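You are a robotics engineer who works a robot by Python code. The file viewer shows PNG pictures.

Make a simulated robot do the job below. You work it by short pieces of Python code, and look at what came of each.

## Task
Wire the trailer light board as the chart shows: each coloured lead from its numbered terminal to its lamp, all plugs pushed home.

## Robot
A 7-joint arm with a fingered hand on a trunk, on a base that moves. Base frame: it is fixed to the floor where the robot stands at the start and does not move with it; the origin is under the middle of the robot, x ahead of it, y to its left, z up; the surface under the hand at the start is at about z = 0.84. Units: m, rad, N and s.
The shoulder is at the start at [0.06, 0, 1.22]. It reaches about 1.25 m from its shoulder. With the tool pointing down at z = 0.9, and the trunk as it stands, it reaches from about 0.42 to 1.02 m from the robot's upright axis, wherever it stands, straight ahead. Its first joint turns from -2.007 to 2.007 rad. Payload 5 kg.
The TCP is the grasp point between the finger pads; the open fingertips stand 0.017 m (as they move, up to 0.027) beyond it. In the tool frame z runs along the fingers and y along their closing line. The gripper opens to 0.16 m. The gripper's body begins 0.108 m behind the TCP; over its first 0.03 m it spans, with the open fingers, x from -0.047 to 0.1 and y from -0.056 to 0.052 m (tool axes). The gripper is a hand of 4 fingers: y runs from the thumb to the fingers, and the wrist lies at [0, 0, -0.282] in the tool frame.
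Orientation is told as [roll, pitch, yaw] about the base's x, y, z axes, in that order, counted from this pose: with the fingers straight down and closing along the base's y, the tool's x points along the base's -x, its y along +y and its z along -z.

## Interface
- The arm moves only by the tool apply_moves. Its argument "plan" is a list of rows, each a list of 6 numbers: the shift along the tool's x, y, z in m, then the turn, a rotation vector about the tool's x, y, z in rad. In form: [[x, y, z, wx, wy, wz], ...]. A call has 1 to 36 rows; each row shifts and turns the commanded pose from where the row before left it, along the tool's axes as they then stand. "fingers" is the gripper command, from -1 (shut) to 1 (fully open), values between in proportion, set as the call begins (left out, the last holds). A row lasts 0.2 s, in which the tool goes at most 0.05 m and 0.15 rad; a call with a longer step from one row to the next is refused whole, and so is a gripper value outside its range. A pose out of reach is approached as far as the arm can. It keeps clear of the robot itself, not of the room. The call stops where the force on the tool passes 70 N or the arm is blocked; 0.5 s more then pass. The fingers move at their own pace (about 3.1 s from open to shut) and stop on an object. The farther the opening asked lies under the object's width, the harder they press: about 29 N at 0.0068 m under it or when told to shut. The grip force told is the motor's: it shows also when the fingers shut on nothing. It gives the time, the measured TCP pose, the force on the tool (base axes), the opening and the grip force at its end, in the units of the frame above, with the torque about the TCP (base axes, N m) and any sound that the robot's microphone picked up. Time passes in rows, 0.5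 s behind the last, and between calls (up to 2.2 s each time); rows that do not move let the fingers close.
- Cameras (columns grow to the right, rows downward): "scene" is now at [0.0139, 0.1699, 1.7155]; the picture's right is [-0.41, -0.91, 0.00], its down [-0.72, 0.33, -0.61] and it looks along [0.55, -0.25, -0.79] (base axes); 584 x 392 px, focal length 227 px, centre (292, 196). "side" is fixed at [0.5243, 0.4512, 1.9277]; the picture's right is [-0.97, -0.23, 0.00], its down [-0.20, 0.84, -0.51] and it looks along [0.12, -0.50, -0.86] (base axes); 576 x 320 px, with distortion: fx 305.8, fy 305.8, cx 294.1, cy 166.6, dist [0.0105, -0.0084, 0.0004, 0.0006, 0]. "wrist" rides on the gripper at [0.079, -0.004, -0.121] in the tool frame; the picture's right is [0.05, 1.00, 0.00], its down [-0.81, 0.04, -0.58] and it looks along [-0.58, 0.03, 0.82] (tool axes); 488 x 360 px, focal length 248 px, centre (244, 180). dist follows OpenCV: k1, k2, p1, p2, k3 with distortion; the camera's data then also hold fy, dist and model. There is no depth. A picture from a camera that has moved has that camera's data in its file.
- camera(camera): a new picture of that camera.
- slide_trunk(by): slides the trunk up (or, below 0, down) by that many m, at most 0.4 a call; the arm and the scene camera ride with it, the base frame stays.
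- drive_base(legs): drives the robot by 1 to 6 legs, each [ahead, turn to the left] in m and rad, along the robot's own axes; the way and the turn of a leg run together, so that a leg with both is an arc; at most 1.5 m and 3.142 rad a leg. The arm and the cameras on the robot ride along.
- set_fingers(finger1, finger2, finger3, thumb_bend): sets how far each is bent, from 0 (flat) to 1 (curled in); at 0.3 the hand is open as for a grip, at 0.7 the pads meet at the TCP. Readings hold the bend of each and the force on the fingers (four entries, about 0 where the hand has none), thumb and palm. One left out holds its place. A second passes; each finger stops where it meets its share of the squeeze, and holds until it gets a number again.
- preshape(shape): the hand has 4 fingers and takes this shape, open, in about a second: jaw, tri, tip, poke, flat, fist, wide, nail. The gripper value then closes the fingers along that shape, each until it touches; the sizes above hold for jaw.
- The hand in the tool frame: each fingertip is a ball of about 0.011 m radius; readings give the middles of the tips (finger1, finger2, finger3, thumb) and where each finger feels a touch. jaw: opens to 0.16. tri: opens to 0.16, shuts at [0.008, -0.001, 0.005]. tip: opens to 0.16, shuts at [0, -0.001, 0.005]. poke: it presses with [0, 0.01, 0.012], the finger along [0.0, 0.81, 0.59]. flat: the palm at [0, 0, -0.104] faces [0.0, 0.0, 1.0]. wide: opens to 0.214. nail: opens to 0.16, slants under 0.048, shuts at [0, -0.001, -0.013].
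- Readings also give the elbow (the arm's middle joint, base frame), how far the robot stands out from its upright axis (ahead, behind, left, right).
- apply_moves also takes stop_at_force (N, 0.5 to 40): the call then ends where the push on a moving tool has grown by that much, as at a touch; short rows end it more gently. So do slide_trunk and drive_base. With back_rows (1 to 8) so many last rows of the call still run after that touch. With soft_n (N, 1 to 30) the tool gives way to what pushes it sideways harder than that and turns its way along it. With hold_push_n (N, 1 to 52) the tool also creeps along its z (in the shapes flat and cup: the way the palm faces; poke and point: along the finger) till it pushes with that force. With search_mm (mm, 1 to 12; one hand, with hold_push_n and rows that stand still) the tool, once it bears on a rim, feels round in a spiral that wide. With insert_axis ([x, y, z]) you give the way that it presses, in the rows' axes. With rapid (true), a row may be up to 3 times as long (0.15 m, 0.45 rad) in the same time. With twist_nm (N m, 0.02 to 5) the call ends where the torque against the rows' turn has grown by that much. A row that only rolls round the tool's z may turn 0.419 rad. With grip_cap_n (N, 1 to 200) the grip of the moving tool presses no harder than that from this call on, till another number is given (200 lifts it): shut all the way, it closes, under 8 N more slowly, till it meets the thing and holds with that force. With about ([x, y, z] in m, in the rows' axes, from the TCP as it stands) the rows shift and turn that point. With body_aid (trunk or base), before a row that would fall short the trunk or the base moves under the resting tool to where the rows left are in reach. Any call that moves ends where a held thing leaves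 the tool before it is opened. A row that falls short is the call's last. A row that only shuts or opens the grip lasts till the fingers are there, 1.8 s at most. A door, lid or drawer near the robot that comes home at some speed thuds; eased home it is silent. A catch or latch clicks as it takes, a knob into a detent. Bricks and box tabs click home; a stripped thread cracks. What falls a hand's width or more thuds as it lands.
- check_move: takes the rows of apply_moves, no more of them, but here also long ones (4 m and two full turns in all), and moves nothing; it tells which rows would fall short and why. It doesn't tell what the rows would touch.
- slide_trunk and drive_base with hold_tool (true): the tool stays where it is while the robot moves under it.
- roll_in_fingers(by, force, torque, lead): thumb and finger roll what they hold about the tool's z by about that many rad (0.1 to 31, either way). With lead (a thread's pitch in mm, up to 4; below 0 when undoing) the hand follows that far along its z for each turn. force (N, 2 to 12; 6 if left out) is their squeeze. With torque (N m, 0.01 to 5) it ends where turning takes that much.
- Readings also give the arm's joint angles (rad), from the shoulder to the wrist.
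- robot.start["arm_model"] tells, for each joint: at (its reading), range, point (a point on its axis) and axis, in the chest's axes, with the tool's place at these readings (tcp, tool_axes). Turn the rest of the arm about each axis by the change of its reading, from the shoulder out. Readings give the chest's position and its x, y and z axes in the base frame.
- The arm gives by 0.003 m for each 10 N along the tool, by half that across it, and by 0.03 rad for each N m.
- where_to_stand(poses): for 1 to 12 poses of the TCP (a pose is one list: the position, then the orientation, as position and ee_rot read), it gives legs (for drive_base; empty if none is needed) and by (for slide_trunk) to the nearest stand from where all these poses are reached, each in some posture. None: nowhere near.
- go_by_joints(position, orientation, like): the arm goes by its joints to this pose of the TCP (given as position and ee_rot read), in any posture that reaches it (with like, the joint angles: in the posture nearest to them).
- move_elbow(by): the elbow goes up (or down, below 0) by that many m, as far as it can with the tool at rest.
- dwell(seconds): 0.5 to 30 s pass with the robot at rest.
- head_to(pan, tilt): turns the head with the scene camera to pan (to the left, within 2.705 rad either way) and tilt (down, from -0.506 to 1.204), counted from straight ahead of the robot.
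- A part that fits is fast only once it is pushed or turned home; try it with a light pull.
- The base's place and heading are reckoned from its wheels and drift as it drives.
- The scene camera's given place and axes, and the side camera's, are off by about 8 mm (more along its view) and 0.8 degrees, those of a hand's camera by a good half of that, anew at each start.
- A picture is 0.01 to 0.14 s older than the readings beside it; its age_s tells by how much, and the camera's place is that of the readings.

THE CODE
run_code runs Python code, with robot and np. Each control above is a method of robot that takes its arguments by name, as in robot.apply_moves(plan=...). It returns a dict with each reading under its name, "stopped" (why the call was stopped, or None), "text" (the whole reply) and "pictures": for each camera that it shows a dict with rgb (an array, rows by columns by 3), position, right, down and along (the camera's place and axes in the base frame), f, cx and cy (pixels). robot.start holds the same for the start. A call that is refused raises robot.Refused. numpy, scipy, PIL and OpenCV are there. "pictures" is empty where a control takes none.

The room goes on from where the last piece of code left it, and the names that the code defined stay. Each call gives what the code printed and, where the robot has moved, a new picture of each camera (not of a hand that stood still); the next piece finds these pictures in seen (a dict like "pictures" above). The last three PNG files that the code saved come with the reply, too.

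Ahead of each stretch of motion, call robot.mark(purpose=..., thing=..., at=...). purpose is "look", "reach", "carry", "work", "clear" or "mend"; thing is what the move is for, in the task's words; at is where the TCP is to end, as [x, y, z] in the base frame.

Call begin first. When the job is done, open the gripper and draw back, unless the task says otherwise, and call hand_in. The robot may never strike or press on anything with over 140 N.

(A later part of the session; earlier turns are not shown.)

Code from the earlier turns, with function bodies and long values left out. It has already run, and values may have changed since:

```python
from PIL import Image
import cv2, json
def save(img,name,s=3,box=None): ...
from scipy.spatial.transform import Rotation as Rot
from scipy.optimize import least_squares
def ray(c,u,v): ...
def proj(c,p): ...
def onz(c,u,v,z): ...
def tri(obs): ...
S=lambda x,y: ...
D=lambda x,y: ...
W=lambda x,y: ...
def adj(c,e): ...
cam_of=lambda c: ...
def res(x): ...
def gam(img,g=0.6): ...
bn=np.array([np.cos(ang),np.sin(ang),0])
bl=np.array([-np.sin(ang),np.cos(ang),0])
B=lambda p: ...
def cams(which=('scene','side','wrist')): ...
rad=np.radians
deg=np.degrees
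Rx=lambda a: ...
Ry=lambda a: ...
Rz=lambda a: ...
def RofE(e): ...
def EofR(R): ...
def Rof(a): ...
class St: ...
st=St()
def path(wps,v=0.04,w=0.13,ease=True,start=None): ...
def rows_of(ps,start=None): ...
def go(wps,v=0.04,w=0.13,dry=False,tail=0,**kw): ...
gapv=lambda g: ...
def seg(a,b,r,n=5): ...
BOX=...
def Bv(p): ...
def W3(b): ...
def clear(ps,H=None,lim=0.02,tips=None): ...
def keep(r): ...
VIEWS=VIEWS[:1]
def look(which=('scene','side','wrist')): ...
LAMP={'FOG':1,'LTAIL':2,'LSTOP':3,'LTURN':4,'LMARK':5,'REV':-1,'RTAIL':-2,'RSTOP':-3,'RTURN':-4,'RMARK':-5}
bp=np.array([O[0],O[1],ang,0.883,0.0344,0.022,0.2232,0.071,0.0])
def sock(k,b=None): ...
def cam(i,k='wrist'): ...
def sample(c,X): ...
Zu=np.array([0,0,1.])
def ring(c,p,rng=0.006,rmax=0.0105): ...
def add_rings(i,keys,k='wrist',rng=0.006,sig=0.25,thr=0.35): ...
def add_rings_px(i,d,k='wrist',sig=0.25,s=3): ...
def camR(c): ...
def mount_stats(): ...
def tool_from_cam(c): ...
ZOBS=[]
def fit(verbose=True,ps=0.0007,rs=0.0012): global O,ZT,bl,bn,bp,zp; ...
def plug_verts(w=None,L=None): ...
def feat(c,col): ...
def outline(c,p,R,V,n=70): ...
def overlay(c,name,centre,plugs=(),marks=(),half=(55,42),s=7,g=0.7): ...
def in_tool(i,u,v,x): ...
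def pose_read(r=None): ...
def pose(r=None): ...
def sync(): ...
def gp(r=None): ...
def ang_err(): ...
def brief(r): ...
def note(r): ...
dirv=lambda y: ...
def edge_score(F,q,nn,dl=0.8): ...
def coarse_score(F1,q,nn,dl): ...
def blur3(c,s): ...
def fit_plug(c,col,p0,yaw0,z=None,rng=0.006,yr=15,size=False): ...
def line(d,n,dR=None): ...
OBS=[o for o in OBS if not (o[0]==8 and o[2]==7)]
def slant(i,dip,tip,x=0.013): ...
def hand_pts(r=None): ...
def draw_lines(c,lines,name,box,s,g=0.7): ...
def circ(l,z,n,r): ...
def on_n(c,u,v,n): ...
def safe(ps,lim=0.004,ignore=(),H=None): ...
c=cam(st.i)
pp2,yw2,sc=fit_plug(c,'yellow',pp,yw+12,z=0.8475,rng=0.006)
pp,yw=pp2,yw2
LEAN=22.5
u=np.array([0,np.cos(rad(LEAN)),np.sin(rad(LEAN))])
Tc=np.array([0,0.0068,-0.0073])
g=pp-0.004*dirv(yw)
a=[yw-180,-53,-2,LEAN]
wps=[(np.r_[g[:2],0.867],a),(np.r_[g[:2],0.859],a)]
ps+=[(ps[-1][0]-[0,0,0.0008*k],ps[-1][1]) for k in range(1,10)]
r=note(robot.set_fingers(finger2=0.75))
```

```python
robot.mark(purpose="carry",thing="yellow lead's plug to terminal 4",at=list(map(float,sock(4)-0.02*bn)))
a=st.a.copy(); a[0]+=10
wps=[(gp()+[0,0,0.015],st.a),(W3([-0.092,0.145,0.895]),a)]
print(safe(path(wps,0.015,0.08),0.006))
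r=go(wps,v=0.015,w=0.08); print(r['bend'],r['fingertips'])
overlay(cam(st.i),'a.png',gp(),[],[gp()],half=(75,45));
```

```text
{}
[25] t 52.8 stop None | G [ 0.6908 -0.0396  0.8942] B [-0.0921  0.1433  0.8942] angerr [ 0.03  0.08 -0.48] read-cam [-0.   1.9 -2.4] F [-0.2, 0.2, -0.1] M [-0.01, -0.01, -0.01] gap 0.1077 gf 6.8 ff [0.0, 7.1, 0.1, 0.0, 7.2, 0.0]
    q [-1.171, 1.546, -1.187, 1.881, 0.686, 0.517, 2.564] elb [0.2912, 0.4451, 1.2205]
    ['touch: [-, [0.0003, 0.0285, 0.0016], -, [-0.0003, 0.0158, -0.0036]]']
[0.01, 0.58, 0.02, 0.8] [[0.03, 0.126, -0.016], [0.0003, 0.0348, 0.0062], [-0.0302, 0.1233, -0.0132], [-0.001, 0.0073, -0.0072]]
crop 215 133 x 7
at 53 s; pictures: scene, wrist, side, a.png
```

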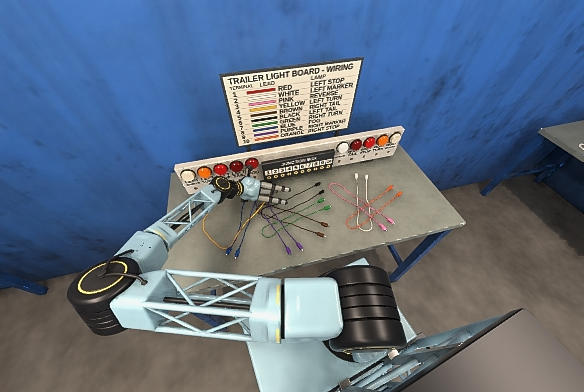

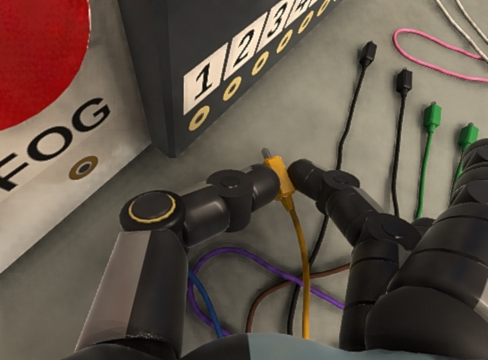

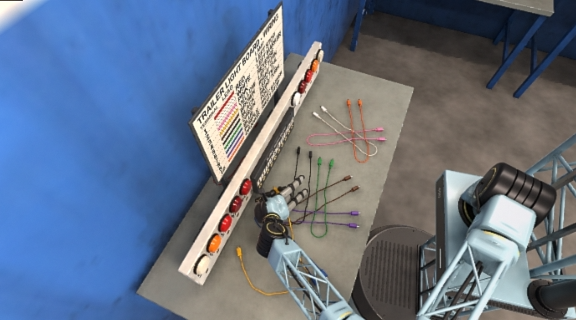

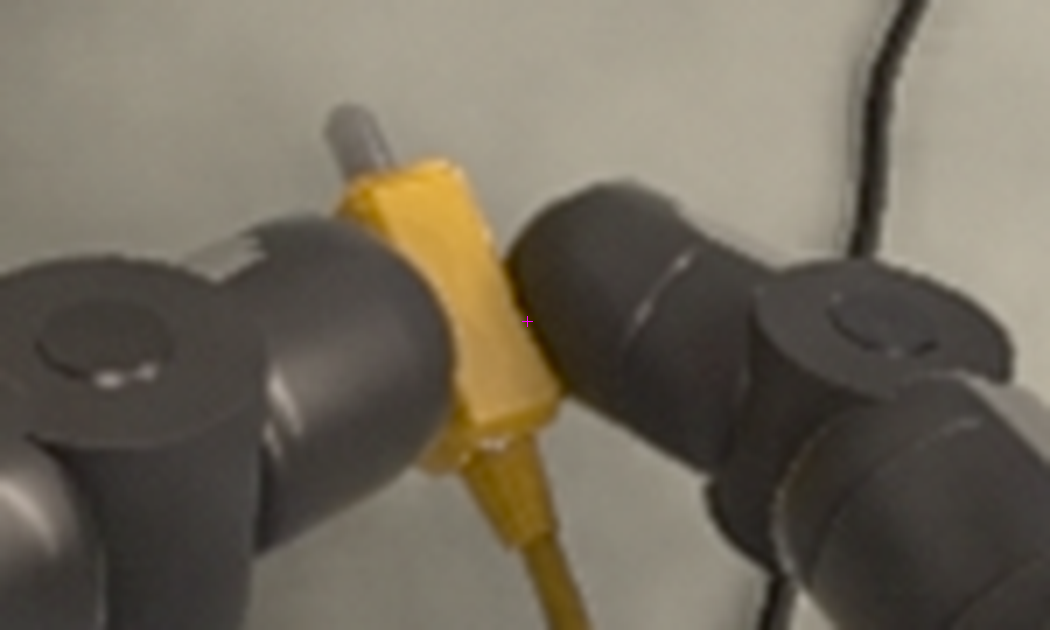

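```python
from scipy.spatial import ConvexHull
DIM=dict(W=0.0135,L=0.0265,C=0.0016,PL=0.0100,PR=0.0024,BL=0.0095,B0=0.0042,B1=0.0026)
def body_mesh(d):
    h=d['W']/2; l=d['L']/2; c=d['C']; V=[]
    for sx in(-1,1):
        for sy in(-1,1):
            for sz in(-1,1):
                V+=[(sx*l,sy*(h-c),sz*(h-c)),(sx*(l-c),sy*h,sz*(h-c)),(sx*(l-c),sy*(h-c),sz*h)]
    return np.array(V)
_V=body_mesh(DIM); _F=[]
for n in [np.array([a,b,c_],float) for a in(-1,0,1) for b in(-1,0,1) for c_ in(-1,0,1) if (a,b,c_)!=(0,0,0)]:
    n/=np.linalg.norm(n); s=_V@n; idx=np.where(s>s.max()-1e-7)[0]; P_=_V[idx]-_V[idx].mean(0); e1=P_[0]/np.linalg.norm(P_[0]); e2=np.cross(n,e1)
    _F.append((n,idx[np.argsort(np.arctan2(P_@e2,P_@e1))]))
_t=np.linspace(0,2*np.pi,14,endpoint=False)
def ringv(x,r): return np.c_[np.full(14,x),r*np.cos(_t),r*np.sin(_t)]
SS=6
def render(c,p,R,box,d=None):
    d=d or DIM; x0,y0,x1,y1=box; lab=np.zeros(((y1-y0)*SS,(x1-x0)*SS),np.uint8); l=d['L']/2
    pr=lambda V:(((proj(c,p+V@R.T)-[x0,y0])*SS-0.5)*16).round().astype(np.int32)
    pin=np.r_[ringv(l,d['PR']),ringv(l+d['PL']-d['PR'],d['PR']),ringv(l+d['PL']-.45*d['PR'],.83*d['PR']),ringv(l+d['PL']-.08*d['PR'],.4*d['PR'])]
    boot=np.r_[ringv(-l,d['B0']),ringv(-l-d['BL'],d['B1'])]
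    o=R.T@(c['position']-p); V=body_mesh(d); uv=pr(V)
    def part(Vp,k): cv2.fillConvexPoly(lab,cv2.convexHull(pr(Vp))[:,0],k,cv2.LINE_8,4)
    if o[0]<l: part(pin,30)
    if o[0]>-l: part(boot,31)
    for k,(n,idx) in enumerate(_F):
        if (o-V[idx[0]])@n>0: cv2.fillConvexPoly(lab,uv[idx],k+1,cv2.LINE_8,4)
    if o[0]>=l: part(pin,30)
    if o[0]<=-l: part(boot,31)
    return lab
def finger_mask(c,box,tips,Rt,pt,margin=0.0012):
    x0,y0,x1,y1=box; m=np.zeros(((y1-y0),(x1-x0)),np.uint8)
    yy,xx=np.mgrid[y0:y1,x0:x1]+.5
    for q,r in tips:
        w=pt+Rt@np.array(q); uv=proj(c,w); z=(w-c['position'])@c['along']
        m|=(np.hypot(xx-uv[0],yy-uv[1])<(r+margin)*c['f']/z)
    return m>0
class PlugFit:
    def __init__(s,i,p,R,tips=None,k='wrist',half=40):
        s.c=c=cam(i,k); u,v=proj(c,p); H,Wd=c['rgb'].shape[:2]
        s.box=b=(max(0,int(u)-half),max(0,int(v)-half),min(Wd,int(u)+half),min(H,int(v)+half))
        s.im=c['rgb'][b[1]:b[3],b[0]:b[2]].astype(np.float32); s.fm=np.zeros(s.im.shape[:2],bool)
        if tips is not None:
            pt,Rt=tool_from_cam(VIEWS[i]['P']['wrist']); s.fm=finger_mask(c,b,tips,Rt,pt)
        s.prep(p,R)
    def prep(s,p,R,d=None,grow=2,use=4):
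        sil=cv2.resize((render(s.c,p,R,s.box,d)>0).astype(np.float32),s.im.shape[1::-1],interpolation=cv2.INTER_AREA)>0.3
        K=lambda n:cv2.getStructuringElement(cv2.MORPH_ELLIPSE,(2*n+1,2*n+1))
        hole=cv2.dilate(sil.astype(np.uint8),K(grow))
        s.bg=cv2.inpaint(s.im.astype(np.uint8),hole,2,cv2.INPAINT_TELEA).astype(np.float32)
        s.use=(cv2.dilate(sil.astype(np.uint8),K(use))>0)&~s.fm
    def resid(s,p,R,d=None,img=False):
        lab=render(s.c,p,R,s.box,d); ks=np.nonzero(np.bincount(lab.ravel(),minlength=32)[1:])[0]+1
        A=np.stack([cv2.GaussianBlur(cv2.resize((lab==k).astype(np.float32),s.im.shape[1::-1],interpolation=cv2.INTER_AREA),(0,0),0.6) for k in ks],-1)
        y=s.im-(1-A.sum(-1,keepdims=True))*s.bg; a=A[s.use]; yy=y[s.use]
        body=ks!=30; mean=(a[:,body].sum(1)@yy)/max((a[:,body].sum(1)**2).sum(),1e-6); lam=0.5
        col=np.linalg.solve(a.T@a+lam*np.eye(len(ks)),a.T@yy+lam*np.where(body[:,None],mean,100))
        if img: return (A@col+(1-A.sum(-1,keepdims=True))*s.bg)
        r=yy-a@col; return (np.sign(r)*np.sqrt(2*12*(np.sqrt(r*r+144)-12))).ravel()/6
    def show(s,p,R,name='a.png',z=7,g=0.75,marks=(),d=None):
        im=np.array(Image.fromarray(gam(s.im.astype(np.uint8),g)).resize((s.im.shape[1]*SS,s.im.shape[0]*SS),Image.LANCZOS)); raw=im.copy()
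        lab=render(s.c,p,R,s.box,d); e=(lab!=np.roll(lab,1,0))|(lab!=np.roll(lab,1,1)); im[e]=(0,255,255)
        fm=cv2.resize(s.fm.astype(np.uint8),im.shape[1::-1],interpolation=cv2.INTER_NEAREST); im[(fm!=np.roll(fm,1,0))|(fm!=np.roll(fm,1,1))]=(255,0,255)
        for m in marks: cv2.drawMarker(im,tuple(((proj(s.c,m)-s.box[:2])*SS).round().astype(int).tolist()),(255,0,0),cv2.MARKER_CROSS,12,1)
        out=np.hstack([raw,im])
        if name: Image.fromarray(out).save(name)
        return out
def gn(f,x,step,iters=10):
    x=np.array(x,float); step=np.array(step,float); r=f(x); lam=0.01
    for it in range(iters):
        J=np.stack([(f(x+step*e)-f(x-step*e))/2 for e in np.eye(len(x))],1); A=J.T@J; g=J.T@r; ok=False
        for _ in range(6):
            dx=-np.linalg.solve(A+lam*np.diag(np.diag(A)+1e-6),g)
            for mlt in (2.0,1.0):
                r2=f(x+mlt*dx*step)
                if r2@r2<r@r: x=x+mlt*dx*step; r=r2; ok=True; break
            if ok: lam=max(lam/3,1e-3); break
            lam*=6
        if not ok or np.abs(dx).max()<0.05: break
    return x,r@r,np.sqrt(np.diag(np.linalg.pinv(A)))*step
def tips_of(i):
    t=np.array(VIEWS[i]['r']['fingertips']); return [(t[3],0.012),(t[3]+[0,-.009,-.008],0.012),(t[1],0.0098),(t[1]+[0,.007,-.009],0.0098)]
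zp=0.8478
sets=[(2,[0.7301,0.1689],-48.4),(9,[0.696,-0.0267],-60),(19,[0.696,-0.0267],-60),(23,[0.6968,-0.0247],-55)]
PF=[PlugFit(i,np.r_[xy,zp],Rz(rad(y)),tips_of(i)) for i,xy,y in sets]
keys=list(DIM); x=np.r_[[DIM[k] for k in keys],np.concatenate([np.r_[xy,rad(y)] for i,xy,y in sets])]
def f(x):
    d=dict(zip(keys,x[:8])); return np.concatenate([F.resid(np.r_[q[:2],zp],Rz(q[2]),d) for F,q in zip(PF,x[8:].reshape(-1,3))])
for rep in range(3):
    x,cst,sd=gn(f,x,np.r_[[2e-4]*8,[2e-4,2e-4,.015]*4],6)
    d=dict(zip(keys,x[:8]))
    for F,q in zip(PF,x[8:].reshape(-1,3)): F.prep(np.r_[q[:2],zp],Rz(q[2]),d)
    print(cst,{k:round(v,4) for k,v in d.items()},x[8:].reshape(-1,3)*[1,1,57.3])
Image.fromarray(np.vstack([PF[j].show(np.r_[x[8+3*j:10+3*j],zp],Rz(x[10+3*j]),None,d=d) for j in (0,3)])).save('a.png')
```

```text
34010.083693169225 {'W': np.float64(0.0127), 'L': np.float64(0.0271), 'C': np.float64(0.0019), 'PL': np.float64(0.0101), 'PR': np.float64(0.0014), 'BL': np.float64(0.0091), 'B0': np.float64(0.004), 'B1': np.float64(0.0027)} [[  0.729    0.1701 -48.8687]
 [  0.6955  -0.0258 -59.1489]
 [  0.6951  -0.0269 -56.7786]
 [  0.6977  -0.0249 -54.2822]]
31398.927114519778 {'W': np.float64(0.0128), 'L': np.float64(0.0273), 'C': np.float64(0.0019), 'PL': np.float64(0.0088), 'PR': np.float64(0.0012), 'BL': np.float64(0.0092), 'B0': np.float64(0.004), 'B1': np.float64(0.0027)} [[  0.729    0.1701 -49.099 ]
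 [  0.6956  -0.0259 -59.0286]
 [  0.695   -0.0268 -56.3285]
 [  0.6977  -0.0249 -54.2697]]
31510.252893032295 {'W': np.float64(0.0128), 'L': np.float64(0.0272), 'C': np.float64(0.0019), 'PL': np.float64(0.0088), 'PR': np.float64(0.0012), 'BL': np.float64(0.0092), 'B0': np.float64(0.004), 'B1': np.float64(0.0027)} [[  0.729    0.1701 -49.038 ]
 [  0.6956  -0.0259 -58.9695]
 [  0.695   -0.0268 -56.1915]
 [  0.6977  -0.0249 -54.0946]]
at 53 s; pictures: a.png
```

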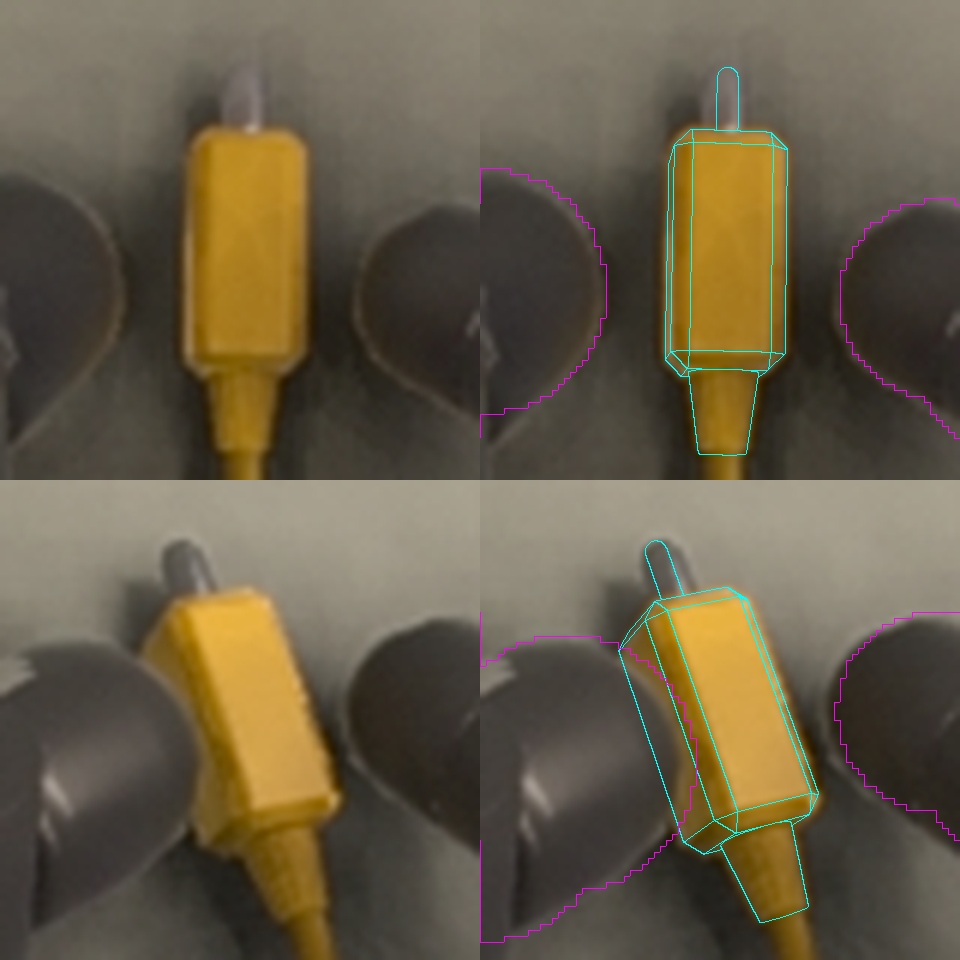

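```python
DIM.update(W=0.013,L=0.0275,C=0.002,PL=0.0095,PR=0.0023,BL=0.009,B0=0.004,B1=0.0027); PW,PL,PIN=DIM['W'],DIM['L'],DIM['PL']
def touches(r=None):
    l=[x for x in (r or st.r)['text'].split('\n') if x.startswith('touch:')]
    return eval(l[0][6:].replace('-,','None,').replace('-]','None]')) if l else [None]*4
def Rplug_tool(a):  # plug axes in the tool frame when grasped with these angles
    Rp=Rz(rad(a[0]+(180 if a[1]<0 else 0))); return Rof(a).T@Rp
def fit_held(i,p0,R0_,mid,nrm,show='a.png',pri=(.004,.0007,.003,4,12,3),marks=(),reps=2):
    """p0,R0_: first guess in the tool frame; mid,nrm: pinch centre and pinch line (tool frame)."""
    pt,Rt=tool_from_cam(VIEWS[i]['P']['wrist'])
    def un(x): return p0+R0_@x[:3],R0_@Rot.from_rotvec(x[3:]).as_matrix()
    F=PlugFit(i,pt+Rt@p0,Rt@R0_,tips_of(i)); F.prep(pt+Rt@p0,Rt@R0_,grow=4,use=6)
    def f(x):
        p,R=un(x); k=3.0
        n=R.T@nrm; n*=np.sign(n[1])
        return np.r_[F.resid(pt+Rt@p,Rt@R),k*x[0]/pri[0],k*((p-mid)@R[:,1])/pri[1],k*x[2]/pri[2],k*n[2]/rad(pri[3]),k*x[4]/rad(pri[4]),k*n[0]/rad(pri[5])]
    x=np.zeros(6)
    for rep in range(reps+1):
        x,cst,sd=gn(f,x,[3e-4,3e-4,8e-4,.03,.03,.02],10); p,R=un(x)
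        if rep<reps: F.prep(pt+Rt@p,Rt@R)
    print('held fit: shift mm',(x[:3]*1e3).round(1),'rot deg',deg(x[3:]).round(1),'cost',round(cst),'pinch in plug frame mm',((R.T@(mid-p))*1e3).round(1),'pinch line',(R.T@nrm).round(2))
    if show is not None: st.im=F.show(pt+Rt@p,Rt@R,show,marks=marks)
    return p,R
t=np.array(st.r['fingertips']); tc=touches(); mid=(np.array(tc[1])+tc[3])/2; mid[0]=0; nrm=np.array([0,0.0285,0.0134]); nrm/=np.linalg.norm(nrm)
Rp=Rplug_tool([0,-53,-2,25]); p0=mid+Rp@np.array([0.003,0,-0.0062])
for i in (24,25):
    hp,hR=fit_held(i,p0,Rp,mid,nrm,show='a.png' if i==25 else 'b.png')
    pt,Rt=tool_from_cam(VIEWS[i]['P']['wrist']); print(pt+Rt@hp,Rot.from_matrix(Rt@hR).as_euler('xyz',degrees=True))
```

```text
held fit: shift mm [ 2.  -0.6 -2.1] rot deg [-4.9  3.3 -4.4] cost 8291 pinch in plug frame mm [-5.5 -0.5  8. ] pinch line [ 0.08 -0.99 -0.12]
[ 0.7018 -0.0212  0.8462] [ -3.3666   3.2177 -57.2092]
held fit: shift mm [ 1.1  0.1 -2. ] rot deg [1.3 1.8 3.5] cost 7167 pinch in plug frame mm [-4.4  0.3  8.1] pinch line [-0.06 -1.   -0.02]
[ 0.6971 -0.0391  0.8861] [  2.8076   1.6995 -39.8554]
at 53 s; pictures: b.png, a.png
```

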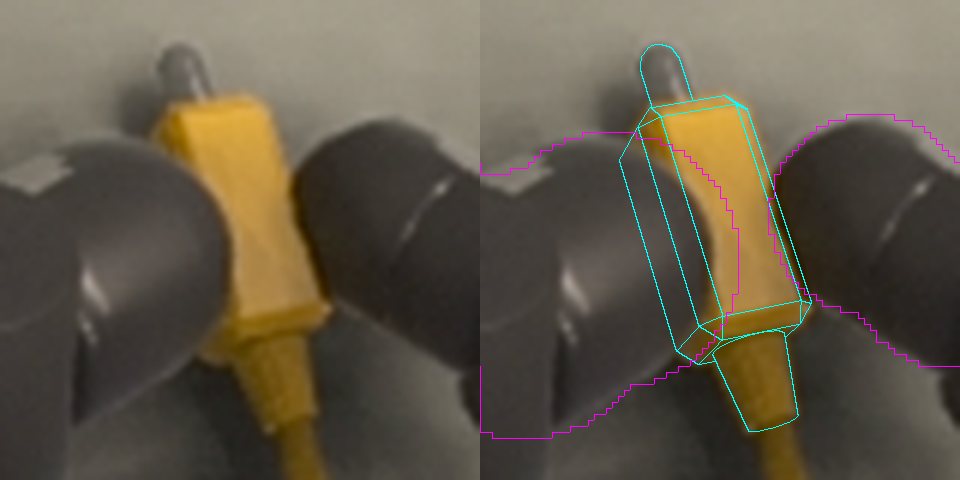

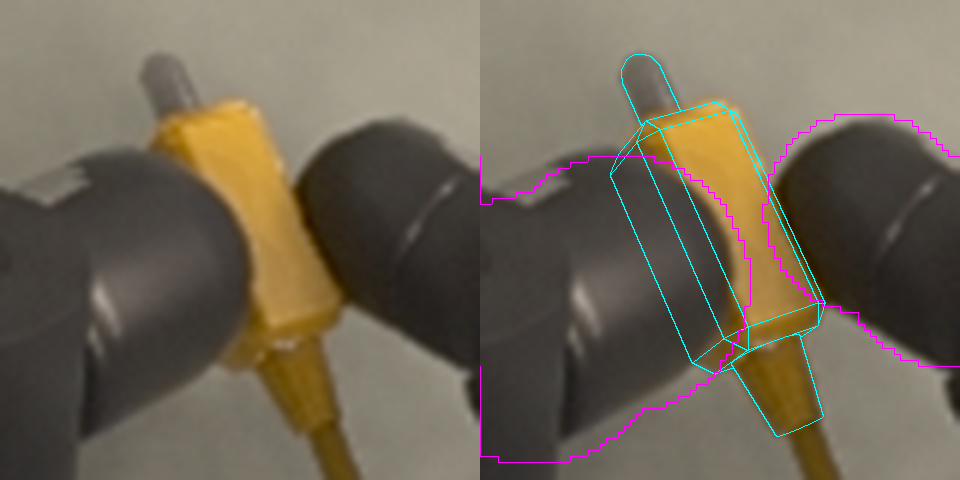

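```python
def angles_of(R,a0):
    s=least_squares(lambda x:Rot.from_matrix(Rof(np.r_[x,a0[3]])@R.T).as_rotvec(),np.array(a0[:3],float)); return np.r_[s.x,a0[3]]
def hold(hp,hR): st.hp,st.hR=hp,hR; st.G=hp+hR[:,0]*(PL/2+PIN)
def plug_world():
    p,R=pose(); return p+R@st.hp,R@st.hR
def aim(key,back,roll=0,dl=0,dz=0,yaw=0,pitch=0):
    R=Rz(bp[2]+rad(yaw))@Ry(rad(pitch))@Rx(rad(roll))@st.hR.T
    a0=st.a.copy(); a0[0]=deg(bp[2])-(180 if a0[1]<0 else 0)
    return sock(key)-bn*back+bl*dl+[0,0,dz],angles_of(R,a0)
def rel(key):
    p,R=plug_world(); d=gp()-sock(key); e=Rot.from_matrix(Rz(bp[2]).T@R).as_euler('xyz',degrees=True)
    print(f'pin tip from {key}: n {d@bn*1e3:.1f} l {d@bl*1e3:.1f} z {d[2]*1e3:.1f} mm; roll,pitch,yaw',e.round(1))
# depth and pitch tied to how the plug lay on the table
pt,Rt=tool_from_cam(VIEWS[24]['P']['wrist']); o=cam(24)['position']; w=np.array([0.7018,-0.0212,0.8462]); w=o+(w-o)*(0.8476-o[2])/(w[2]-o[2])
p24=Rt.T@(w-pt); R24=Rt.T@Rz(rad(-53))
hp,hR=fit_held(25,p24,R24,mid,nrm,pri=(.004,.002,.0004,4,2,4),show=None); hold(hp,hR); mid25=mid
g,a=aim(4,0.012); print(a)
wps=[(g,a)]; print(safe(path(wps,0.025,0.1),0.01)); go(wps,dry=True)
if not safe(path(wps,0.025,0.1)):
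    r=go(wps,v=0.025,w=0.1,grip_cap_n=200)
    add_rings(st.i,[2,3,4,5,6,7],thr=0.2,rng=0.003)
    hp,hR=fit_held(st.i,hp,hR,mid,nrm,pri=(.004,.002,.0004,4,2,4),marks=[sock(4)]); hold(hp,hR); rel(4)
```

```text
held fit: shift mm [-0.7  0.5 -0.5] rot deg [2.7 2.5 3.4] cost 7223 pinch in plug frame mm [-4.3 -0.2  7.2] pinch line [-0.05 -1.   -0.02]
[-194.8993  -55.5437    0.409    22.5   ]
{}
6 every row is in reach
fingertips at the last pose, as now bent (base frame): [[0.656, -0.215, 0.955], [0.702, -0.149, 0.899], [0.626, -0.206, 0.904], [0.709, -0.119, 0.9]]
[26] t 54.9 stop None | G [ 0.733  -0.1408  0.8922] B [-0.0333  0.0508  0.8922] angerr [-0.19 -0.06  0.32] read-cam [-0.5  1.4  0.7] F [-0.5, -0.6, -0.6] M [0.0, -0.01, -0.01] gap 0.1136 gf 5.1 ff [0.0, 5.0, 0.1, 0.0, 5.2, 0.0]
    q [-0.855, 1.229, -0.853, 2.199, 0.436, -0.482, 2.229] elb [0.3968, 0.3405, 1.366]
    ['touch: [-, [-0.0003, 0.0253, 0.0055], -, [-0.0021, 0.0126, 0.0001]]']
26 wrist 2 [159.4 155.1] [-1.1 -0.7] 0.04 
26 wrist 3 [212.8 143.7] [-1.2 -0.7] 0.04 
26 wrist 4 [258.7 133.9] [-1.4 -0.7] 0.06 
26 wrist 5 [298.3 125.5] [-1.7 -0.8] 0.04 
26 wrist 6 [332.9 118.2] [-1.9 -0.9] 0.04 
26 wrist 7 [363.5 111.7] [-2.3 -0.9] 0.05 
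held fit: shift mm [ 1.7 -2.5  0. ] rot deg [ 6.4  8.5 -6. ] cost 11001 pinch in plug frame mm [-7.2  2.3  5.9] pinch line [ 0.05 -0.99  0.09]
pin tip from 4: n -10.2 l -5.0 z -4.3 mm; roll,pitch,yaw [ 5.8  8.7 -5.3]
at 55 s; pictures: scene, wrist, side, a.png
```

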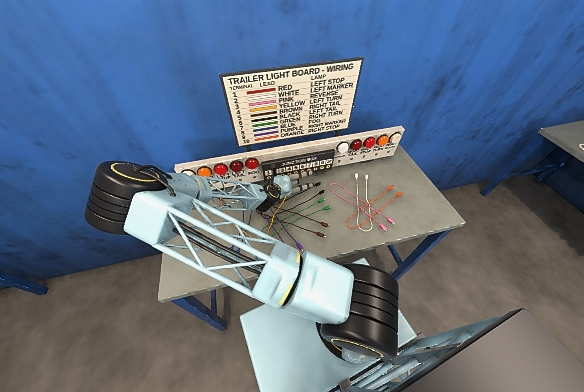

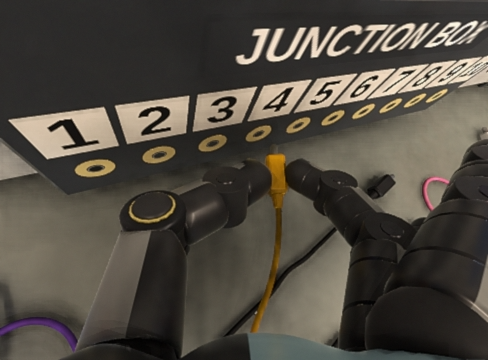

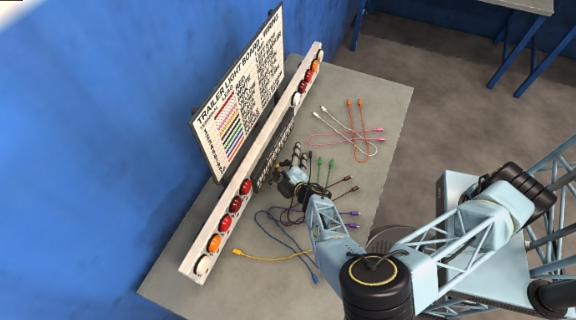

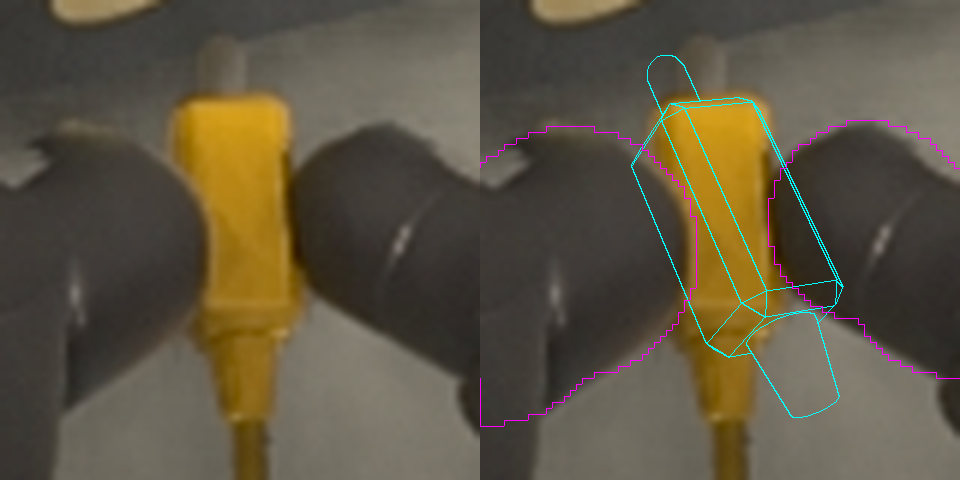

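```python
print(r['bend'],r['fingertips'])
save(st.Q['side']['rgb'],'a.png',7,(215,160,345,300))
Image.fromarray(np.hstack([np.array(Image.fromarray(gam(VIEWS[i]['P']['wrist']['rgb'][130:240,200:350],.7)).resize((600,440),Image.LANCZOS)) for i in (25,26)])).save('b.png')
```

```text
[0.0, 0.59, 0.02, 0.75] [[0.03, 0.126, -0.016], [0.0001, 0.0345, 0.0059], [-0.0302, 0.1233, -0.0132], [-0.0006, 0.0019, -0.0013]]
at 55 s; pictures: a.png, b.png
```

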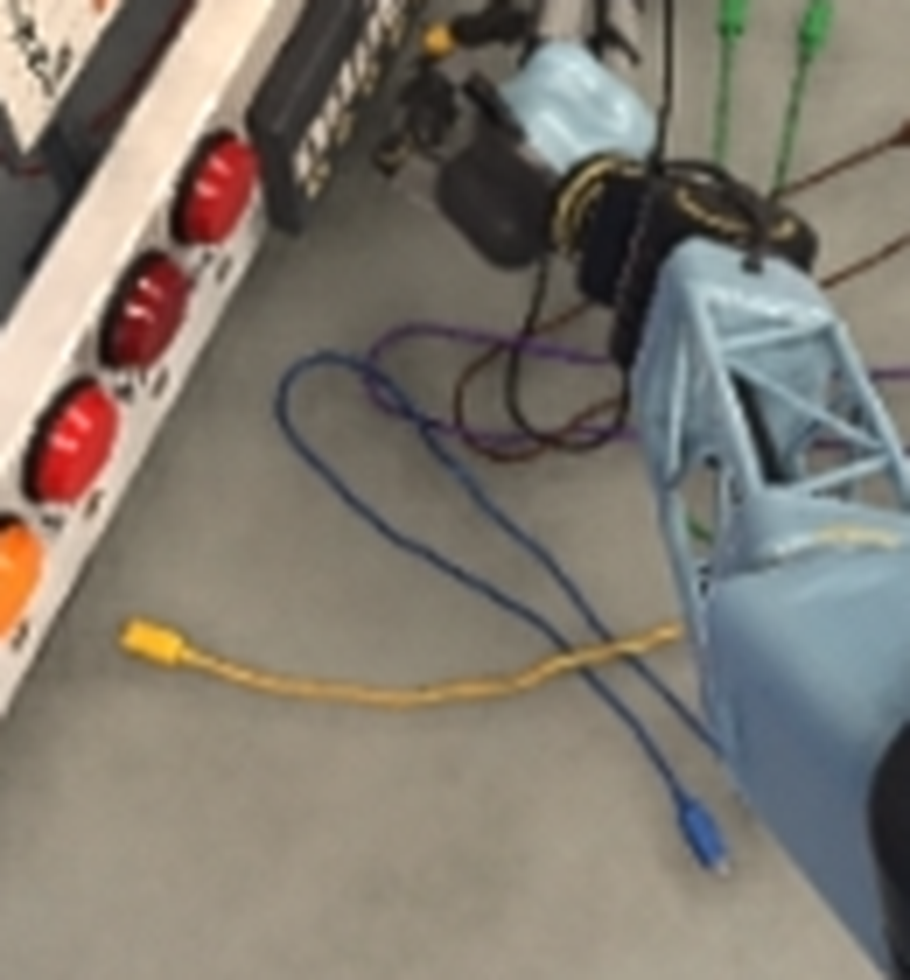

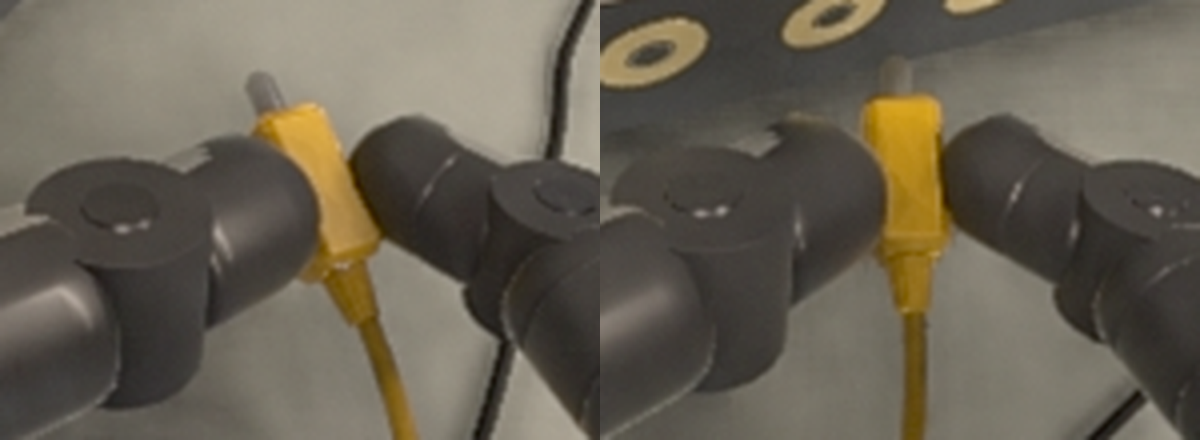

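```python
def grip_geom(r=None):
    r=r or st.r; t=np.array(r['fingertips']); tc=touches(r); f,th=np.array(tc[1]),np.array(tc[3])
    n=(t[1]-f)+(th-t[3]); n[0]=0; m=(f+th)/2; return m,n/np.linalg.norm(n)
mid,nrm=grip_geom(); print(mid,nrm)
best=None
for lean,til in((3,-53),(3,-45),(3,-62)):
    Rp=Rplug_tool([0,til,0,lean]); p0=mid+Rp@np.array([0.005,0,-0.005])
    hp,hR=fit_held(26,p0,Rp,mid,nrm,pri=(.004,.001,.002,6,15,6),marks=[sock(4)],show=f'{"abc"[[-53,-45,-62].index(til)]}.png'); hold(hp,hR); rel(4)
```

```text
[-0.0012  0.019   0.0028] [0.     0.9959 0.0901]
held fit: shift mm [ 0.5 -0.9 -5.7] rot deg [-4.6 -0.5  0.1] cost 9538 pinch in plug frame mm [-5.4  0.1 10.8] pinch line [ 0.03 -0.99 -0.1 ]
pin tip from 4: n -9.2 l -12.4 z -5.3 mm; roll,pitch,yaw [-16.   -4.8 -20.1]
held fit: shift mm [-1.3 -0.8 -5.5] rot deg [-5.4  8.2  0.4] cost 9608 pinch in plug frame mm [-5.2 -0.1  9.9] pinch line [ 0.03 -0.99 -0.12]
pin tip from 4: n -9.5 l -12.1 z -4.8 mm; roll,pitch,yaw [-16.8  -4.1 -20.3]
held fit: shift mm [ 0.8 -0.5 -1.9] rot deg [-7.2  0.4 -2.1] cost 9568 pinch in plug frame mm [-5.8 -0.6  6.9] pinch line [ 0.07 -0.99 -0.14]
pin tip from 4: n -10.4 l -12.6 z -6.2 mm; roll,pitch,yaw [-18.8   4.4 -24.2]
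at 55 s; pictures: a.png, b.png, c.png
```

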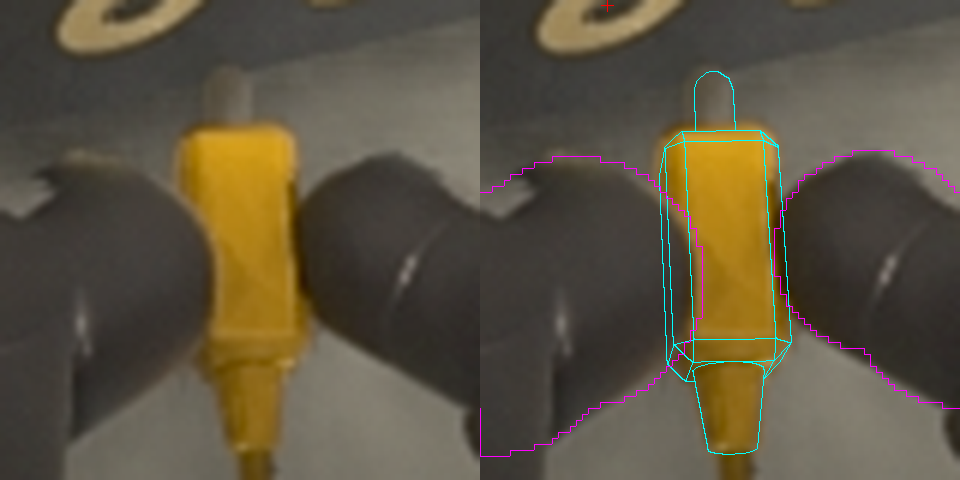

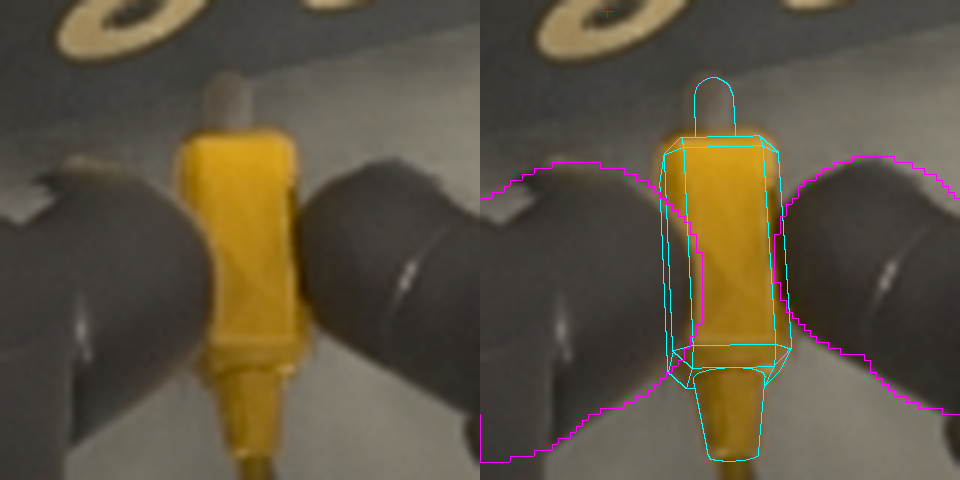

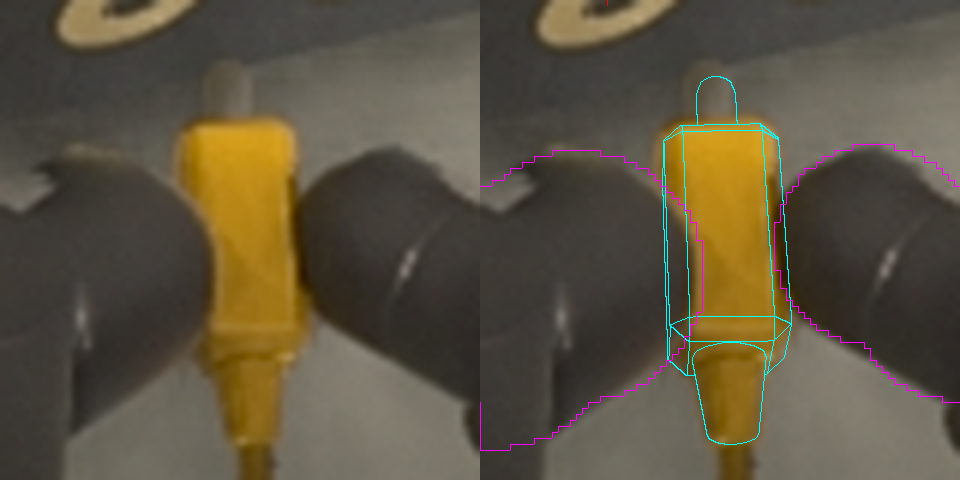

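```python
def fit_held(i,R0_,mid,nrm,show='a.png',pin0=(-0.005,0,0.006),pri=(.004,.0007,.0003,5,5,5),marks=(),reps=2,Rprior=None,K=8.0,tips=None):
    pt,Rt=tool_from_cam(VIEWS[i]['P']['wrist']); pin0=np.array(pin0)
    def un(x):
        R=R0_@Rot.from_rotvec(x[3:]).as_matrix(); return mid-R@(pin0+x[:3]),R
    p0,_=un(np.zeros(6))
    F=PlugFit(i,pt+Rt@p0,Rt@R0_,tips or tips_of(i)); F.prep(pt+Rt@p0,Rt@R0_,grow=4,use=6)
    def f(x):
        p,R=un(x); n=R.T@nrm; n*=np.sign(n[1])
        return np.r_[F.resid(pt+Rt@p,Rt@R),K*x[:3]/np.array(pri[:3]),K*n[2]/rad(pri[3]),K*x[4]/rad(pri[4]),K*n[0]/rad(pri[5])]
    x=np.zeros(6)
    for rep in range(reps+1):
        x,cst,sd=gn(f,x,[3e-4,3e-4,5e-4,.03,.03,.02],10); p,R=un(x)
        if rep<reps: F.prep(pt+Rt@p,Rt@R)
    print('held fit: pinch in plug mm',((pin0+x[:3])*1e3).round(1),'rot deg',deg(x[3:]).round(1),'cost',round(cst),'pinch line',(R.T@nrm).round(2))
    if show is not None: st.im=F.show(pt+Rt@p,Rt@R,show,marks=marks)
    st.pin0=pin0+x[:3]
    return p,R
OBS=[o for o in OBS if o[0]!=26]; add_rings(26,[1,2,3,4,5,6,7],thr=0.2,rng=0.003)
add_rings(23,[1,2,3,'FOG'],thr=0.2,rng=0.003); add_rings(9,[1,2,'FOG'],thr=0.2,rng=0.003)
ZOBS[:]=[(0.8475,0.001)]
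X=fit(ps=0.0007,rs=0.0015)
hp,hR=fit_held(26,Rplug_tool([0,-51,0,3]),mid,nrm,show=None); hold(hp,hR); rel(4)
st.a[3]=5; st.a=angles_of(pose()[1],st.a)
g,a=aim(4,0.006); print(st.a,a)
wps=[(g,a)]; print(safe(path(wps,0.01,0.08),0.01))
```

```text
26 wrist 1 [ 96.  168.6] [-0.9 -0.7] 0.02 
26 wrist 2 [159.4 155.1] [-1.1 -0.7] 0.04 
26 wrist 3 [212.8 143.7] [-1.2 -0.7] 0.04 
26 wrist 4 [258.7 133.9] [-1.4 -0.7] 0.06 
26 wrist 5 [298.3 125.5] [-1.7 -0.8] 0.04 
26 wrist 6 [332.9 118.2] [-1.9 -0.9] 0.04 
26 wrist 7 [363.5 111.7] [-2.3 -0.9] 0.05 
23 wrist 1 [214.3  67.4] [-2.7 -0.8] 0.03 
23 wrist 2 [245.8  29.6] [-3.4 -1. ] 0.05 
23 wrist 3 [270.1   1.8] [-3.  -2.6] 0.6 skip
23 wrist FOG [ 79.2 142.6] [-1.1  0.4] 0.07 
9 wrist 1 [168.4  78.3] [-0.5 -0.8] 0.02 
9 wrist 2 [206.8  38.5] [-0.8 -0.9] 0.02 
9 wrist FOG [ 55.4 138.9] [ 0.  -0.1] 0.05 
  tip 1 [-0.8009 -0.0709]
  tip 2 [ 0.286  -0.3377]
cost 16.0 246
[[ 0.0037 -0.0044  0.0142  0.0121 -0.0053  0.0037]
 [ 0.0014 -0.0006  0.0008  0.005   0.0084 -0.0002]
 [-0.0023 -0.0029 -0.0144  0.0073 -0.0074  0.0028]]
wrist sd [0.0005 0.0006 0.0012 0.0024 0.0016 0.0022]
board [ 0.7567 -0.1966 -0.1716  0.8944  0.034   0.0221  0.2202  0.0701  0.0002] -9.830914106071322 
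 sd [0.0007 0.0005 0.0019 0.0011 0.0001 0.0003 0.0005 0.0002 0.0004] plug z 0.8476762041690984 0.0009029678439141191
view offsets {1: [0.1, 0.1, 0.4, -0.5, 0.1, 0.8], 2: [-0.1, 0.2, -0.9, 0.1, -0.3, -0.2], 8: [0.7, -0.1, -0.1, 0.0, 0.1, 0.9], 9: [0.0, -0.3, 0.3, 0.2, 0.2, -0.2], 23: [-0.3, 0.4, 0.4, -0.1, -0.1, -0.5], 26: [-0.2, -0.1, -0.3, 0.2, 0.0, -0.0]}
held fit: pinch in plug mm [-4.6 -0.3  6. ] rot deg [-4.8  8.1 -0.8] cost 10111 pinch line [ 0.05 -0.99 -0.1 ]
pin tip from 4: n -9.9 l -11.1 z -5.4 mm; roll,pitch,yaw [-16.1   1.4 -22.5]
[-209.1933  -57.0539   10.3234    5.    ] [-187.012   -59.2634   -5.7173    5.    ]
{}
at 55 s; pictures: none, as the robot has not moved
```

```python
hp,hR=fit_held(26,Rplug_tool([0,-54,0,3]),mid,nrm,show=None,pri=(.004,.0007,.0003,5,1,5)); hold(hp,hR); rel(4)
g,a=aim(4,0.006,roll=0)
r=go([(g,a)],v=0.008,w=0.07); print(r['bend'],r['fingertips'])
mid,nrm=grip_geom()
hp,hR=fit_held(st.i,hR,mid,nrm,pin0=st.pin0,pri=(.004,.0007,.0003,5,1,5),marks=[sock(4)]); hold(hp,hR); rel(4)
```

```text
held fit: pinch in plug mm [-3.7 -0.3  6.1] rot deg [-4.2  0.4  0. ] cost 10035 pinch line [ 0.03 -0.99 -0.1 ]
pin tip from 4: n -9.9 l -10.1 z -3.4 mm; roll,pitch,yaw [-15.6  -2.9 -20.5]
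[27] t 57.2 stop None | G [ 0.7388 -0.1407  0.8951] B [-0.0272  0.052   0.8951] angerr [ 0.18 -0.03  0.07] read-cam [-1.3  2.  -0.4] F [0.0, -0.2, 0.1] M [0.0, 0.01, -0.03] gap 0.1136 gf 5.0 ff [0.0, 4.8, 0.1, 0.1, 4.9, 0.1]
    q [-0.494, 1.042, -0.723, 2.325, -0.197, -1.021, 2.365] elb [0.4661, 0.1885, 1.4499]
    ['touch: [-, [0.0001, 0.0243, 0.0043], -, [-0.0022, 0.0126, 0.0005]]']
[0.0, 0.59, 0.02, 0.75] [[0.03, 0.126, -0.016], [0.0001, 0.0345, 0.0059], [-0.0302, 0.1233, -0.0132], [-0.0006, 0.0019, -0.0013]]
held fit: pinch in plug mm [-4.4  0.2  6. ] rot deg [ 2.5 -0.   0.6] cost 8890 pinch line [ 0.08 -0.99 -0.09]
pin tip from 4: n -4.7 l 1.6 z 1.0 mm; roll,pitch,yaw [ 2.7 -0.   0.7]
at 57 s; pictures: scene, wrist, side, a.png
```

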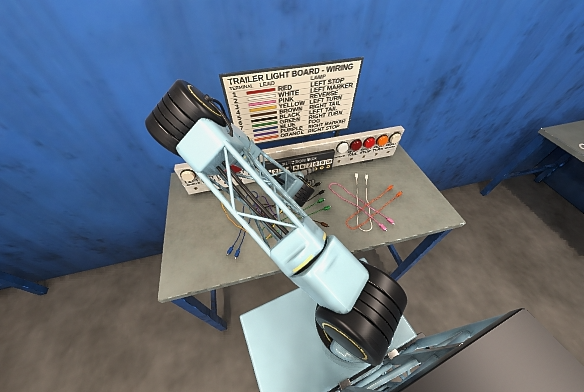

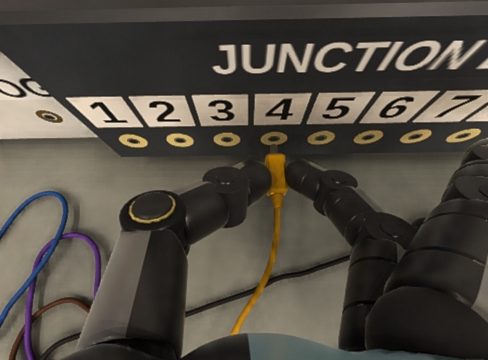

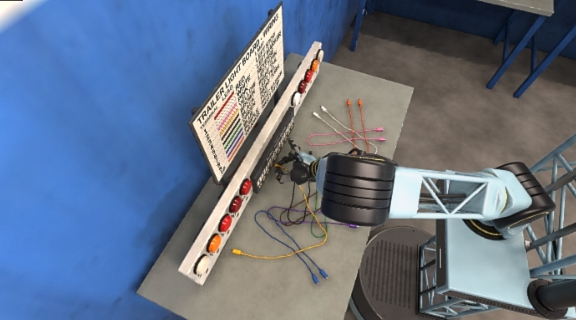

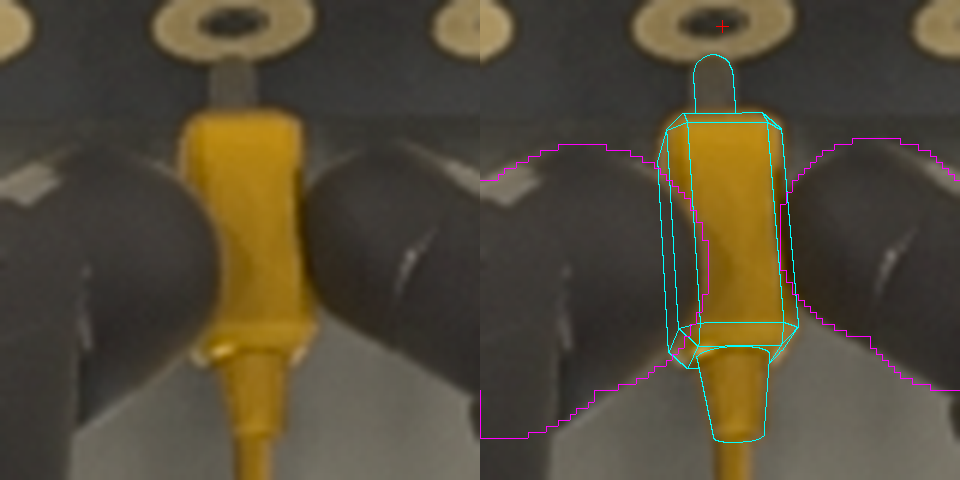

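```python
def local(i,key,verbose=True):
    """where the socket is as this picture has it (the camera's pose bears about 1 mm of noise)"""
    c=cam(i); obs=[]
    for k in list(range(1,11))+list(LAMP):
        p=sock(k)
        if (p-c['position'])@c['along']<0.03 or np.linalg.norm(p-sock(key))>0.16: continue
        u,v=proj(c,p)
        if 14<u<474 and 10<v<350:
            uv,x,fv=ring(c,p,0.003)
            if fv<0.13 and np.abs(x).max()<5: obs.append((k,uv))
    def f(x):
        cc=adj(c,x); return np.r_[x[:3]/0.0008,x[3:]/0.0015,np.concatenate([(proj(cc,sock(k))-uv)/0.2 for k,uv in obs]) if obs else []]
    x=least_squares(f,np.zeros(6),loss='soft_l1',f_scale=2).x; cc=adj(c,x)
    p=c['position']+camR(c)@camR(cc).T@(sock(key)-cc['position']); d=p-sock(key)
    if verbose: print('rings',[k for k,_ in obs],'socket offset n,l,z mm',(np.array([d@bn,d@bl,d[2]])*1e3).round(1))
    st.soff=d; return p
def rel(key):
    p,R=plug_world(); d=gp()-sock(key)-st.soff; e=Rot.from_matrix(Rz(bp[2]).T@R).as_euler('xyz',degrees=True)
    print(f'pin tip from {key}: n {d@bn*1e3:.1f} l {d@bl*1e3:.1f} z {d[2]*1e3:.1f} mm; roll,pitch,yaw',e.round(1)); return np.array([d@bn,d@bl,d[2]])
local(st.i,4); d=rel(4)
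robot.mark(purpose="work",thing="yellow lead's plug into terminal 4",at=[float(x) for x in pose()[0]+bn*0.014])
rows=line(-d[1]*bl-d[2]*Zu+0.001*bn,1)+line(bn*0.014,14)
r=note(robot.apply_moves(plan=rows,stop_at_force=3)); print(r['fingertips'])
local(st.i,4); rel(4)
overlay(cam(st.i),'a.png',gp(),[plug_world()],[sock(4)+st.soff],half=(60,45));
```

```text
rings [1, 2, 3, 4, 5, 6, 7, 8] socket offset n,l,z mm [ 0.3  1.  -0.1]
pin tip from 4: n -5.0 l 0.6 z 1.1 mm; roll,pitch,yaw [ 2.7 -0.   0.7]
[28] t 59.7 stop stopped in row 10: the force on the tool changed by as much as was asked; the commanded pose now lies on the row's line, as far along as the tool got | G [ 0.7466 -0.1425  0.8947] B [-0.0191  0.0516  0.8947] angerr [ 0.14 -0.    0.06] read-cam [-1.5  1.  -0.3] F [-1.7, -1.0, 0.5] M [0.01, -0.01, -0.04] gap 0.1135 gf 5.3 ff [0.0, 5.3, 0.0, 0.0, 5.0, 0.1]
    q [-0.487, 1.042, -0.719, 2.309, -0.197, -1.009, 2.363] elb [0.4688, 0.184, 1.4471]
    ['touch: [-, [0.0003, 0.0245, 0.005], -, [-0.0016, 0.0128, -0.0001]]', "stopped in row 10: the force on the tool changed by as much as was asked; the commanded pose now lies on the row's line, as far along as the tool got"]
[[0.03, 0.126, -0.016], [0.0001, 0.0345, 0.0059], [-0.0302, 0.1233, -0.0132], [-0.0006, 0.0019, -0.0013]]
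rings [1, 2, 3, 5, 6, 7] socket offset n,l,z mm [1.  0.  0.1]
pin tip from 4: n 2.0 l 0.6 z 0.0 mm; roll,pitch,yaw [ 2.7 -0.   0.7]
crop 213 99 x 7
at 60 s; pictures: scene, wrist, side, a.png
```

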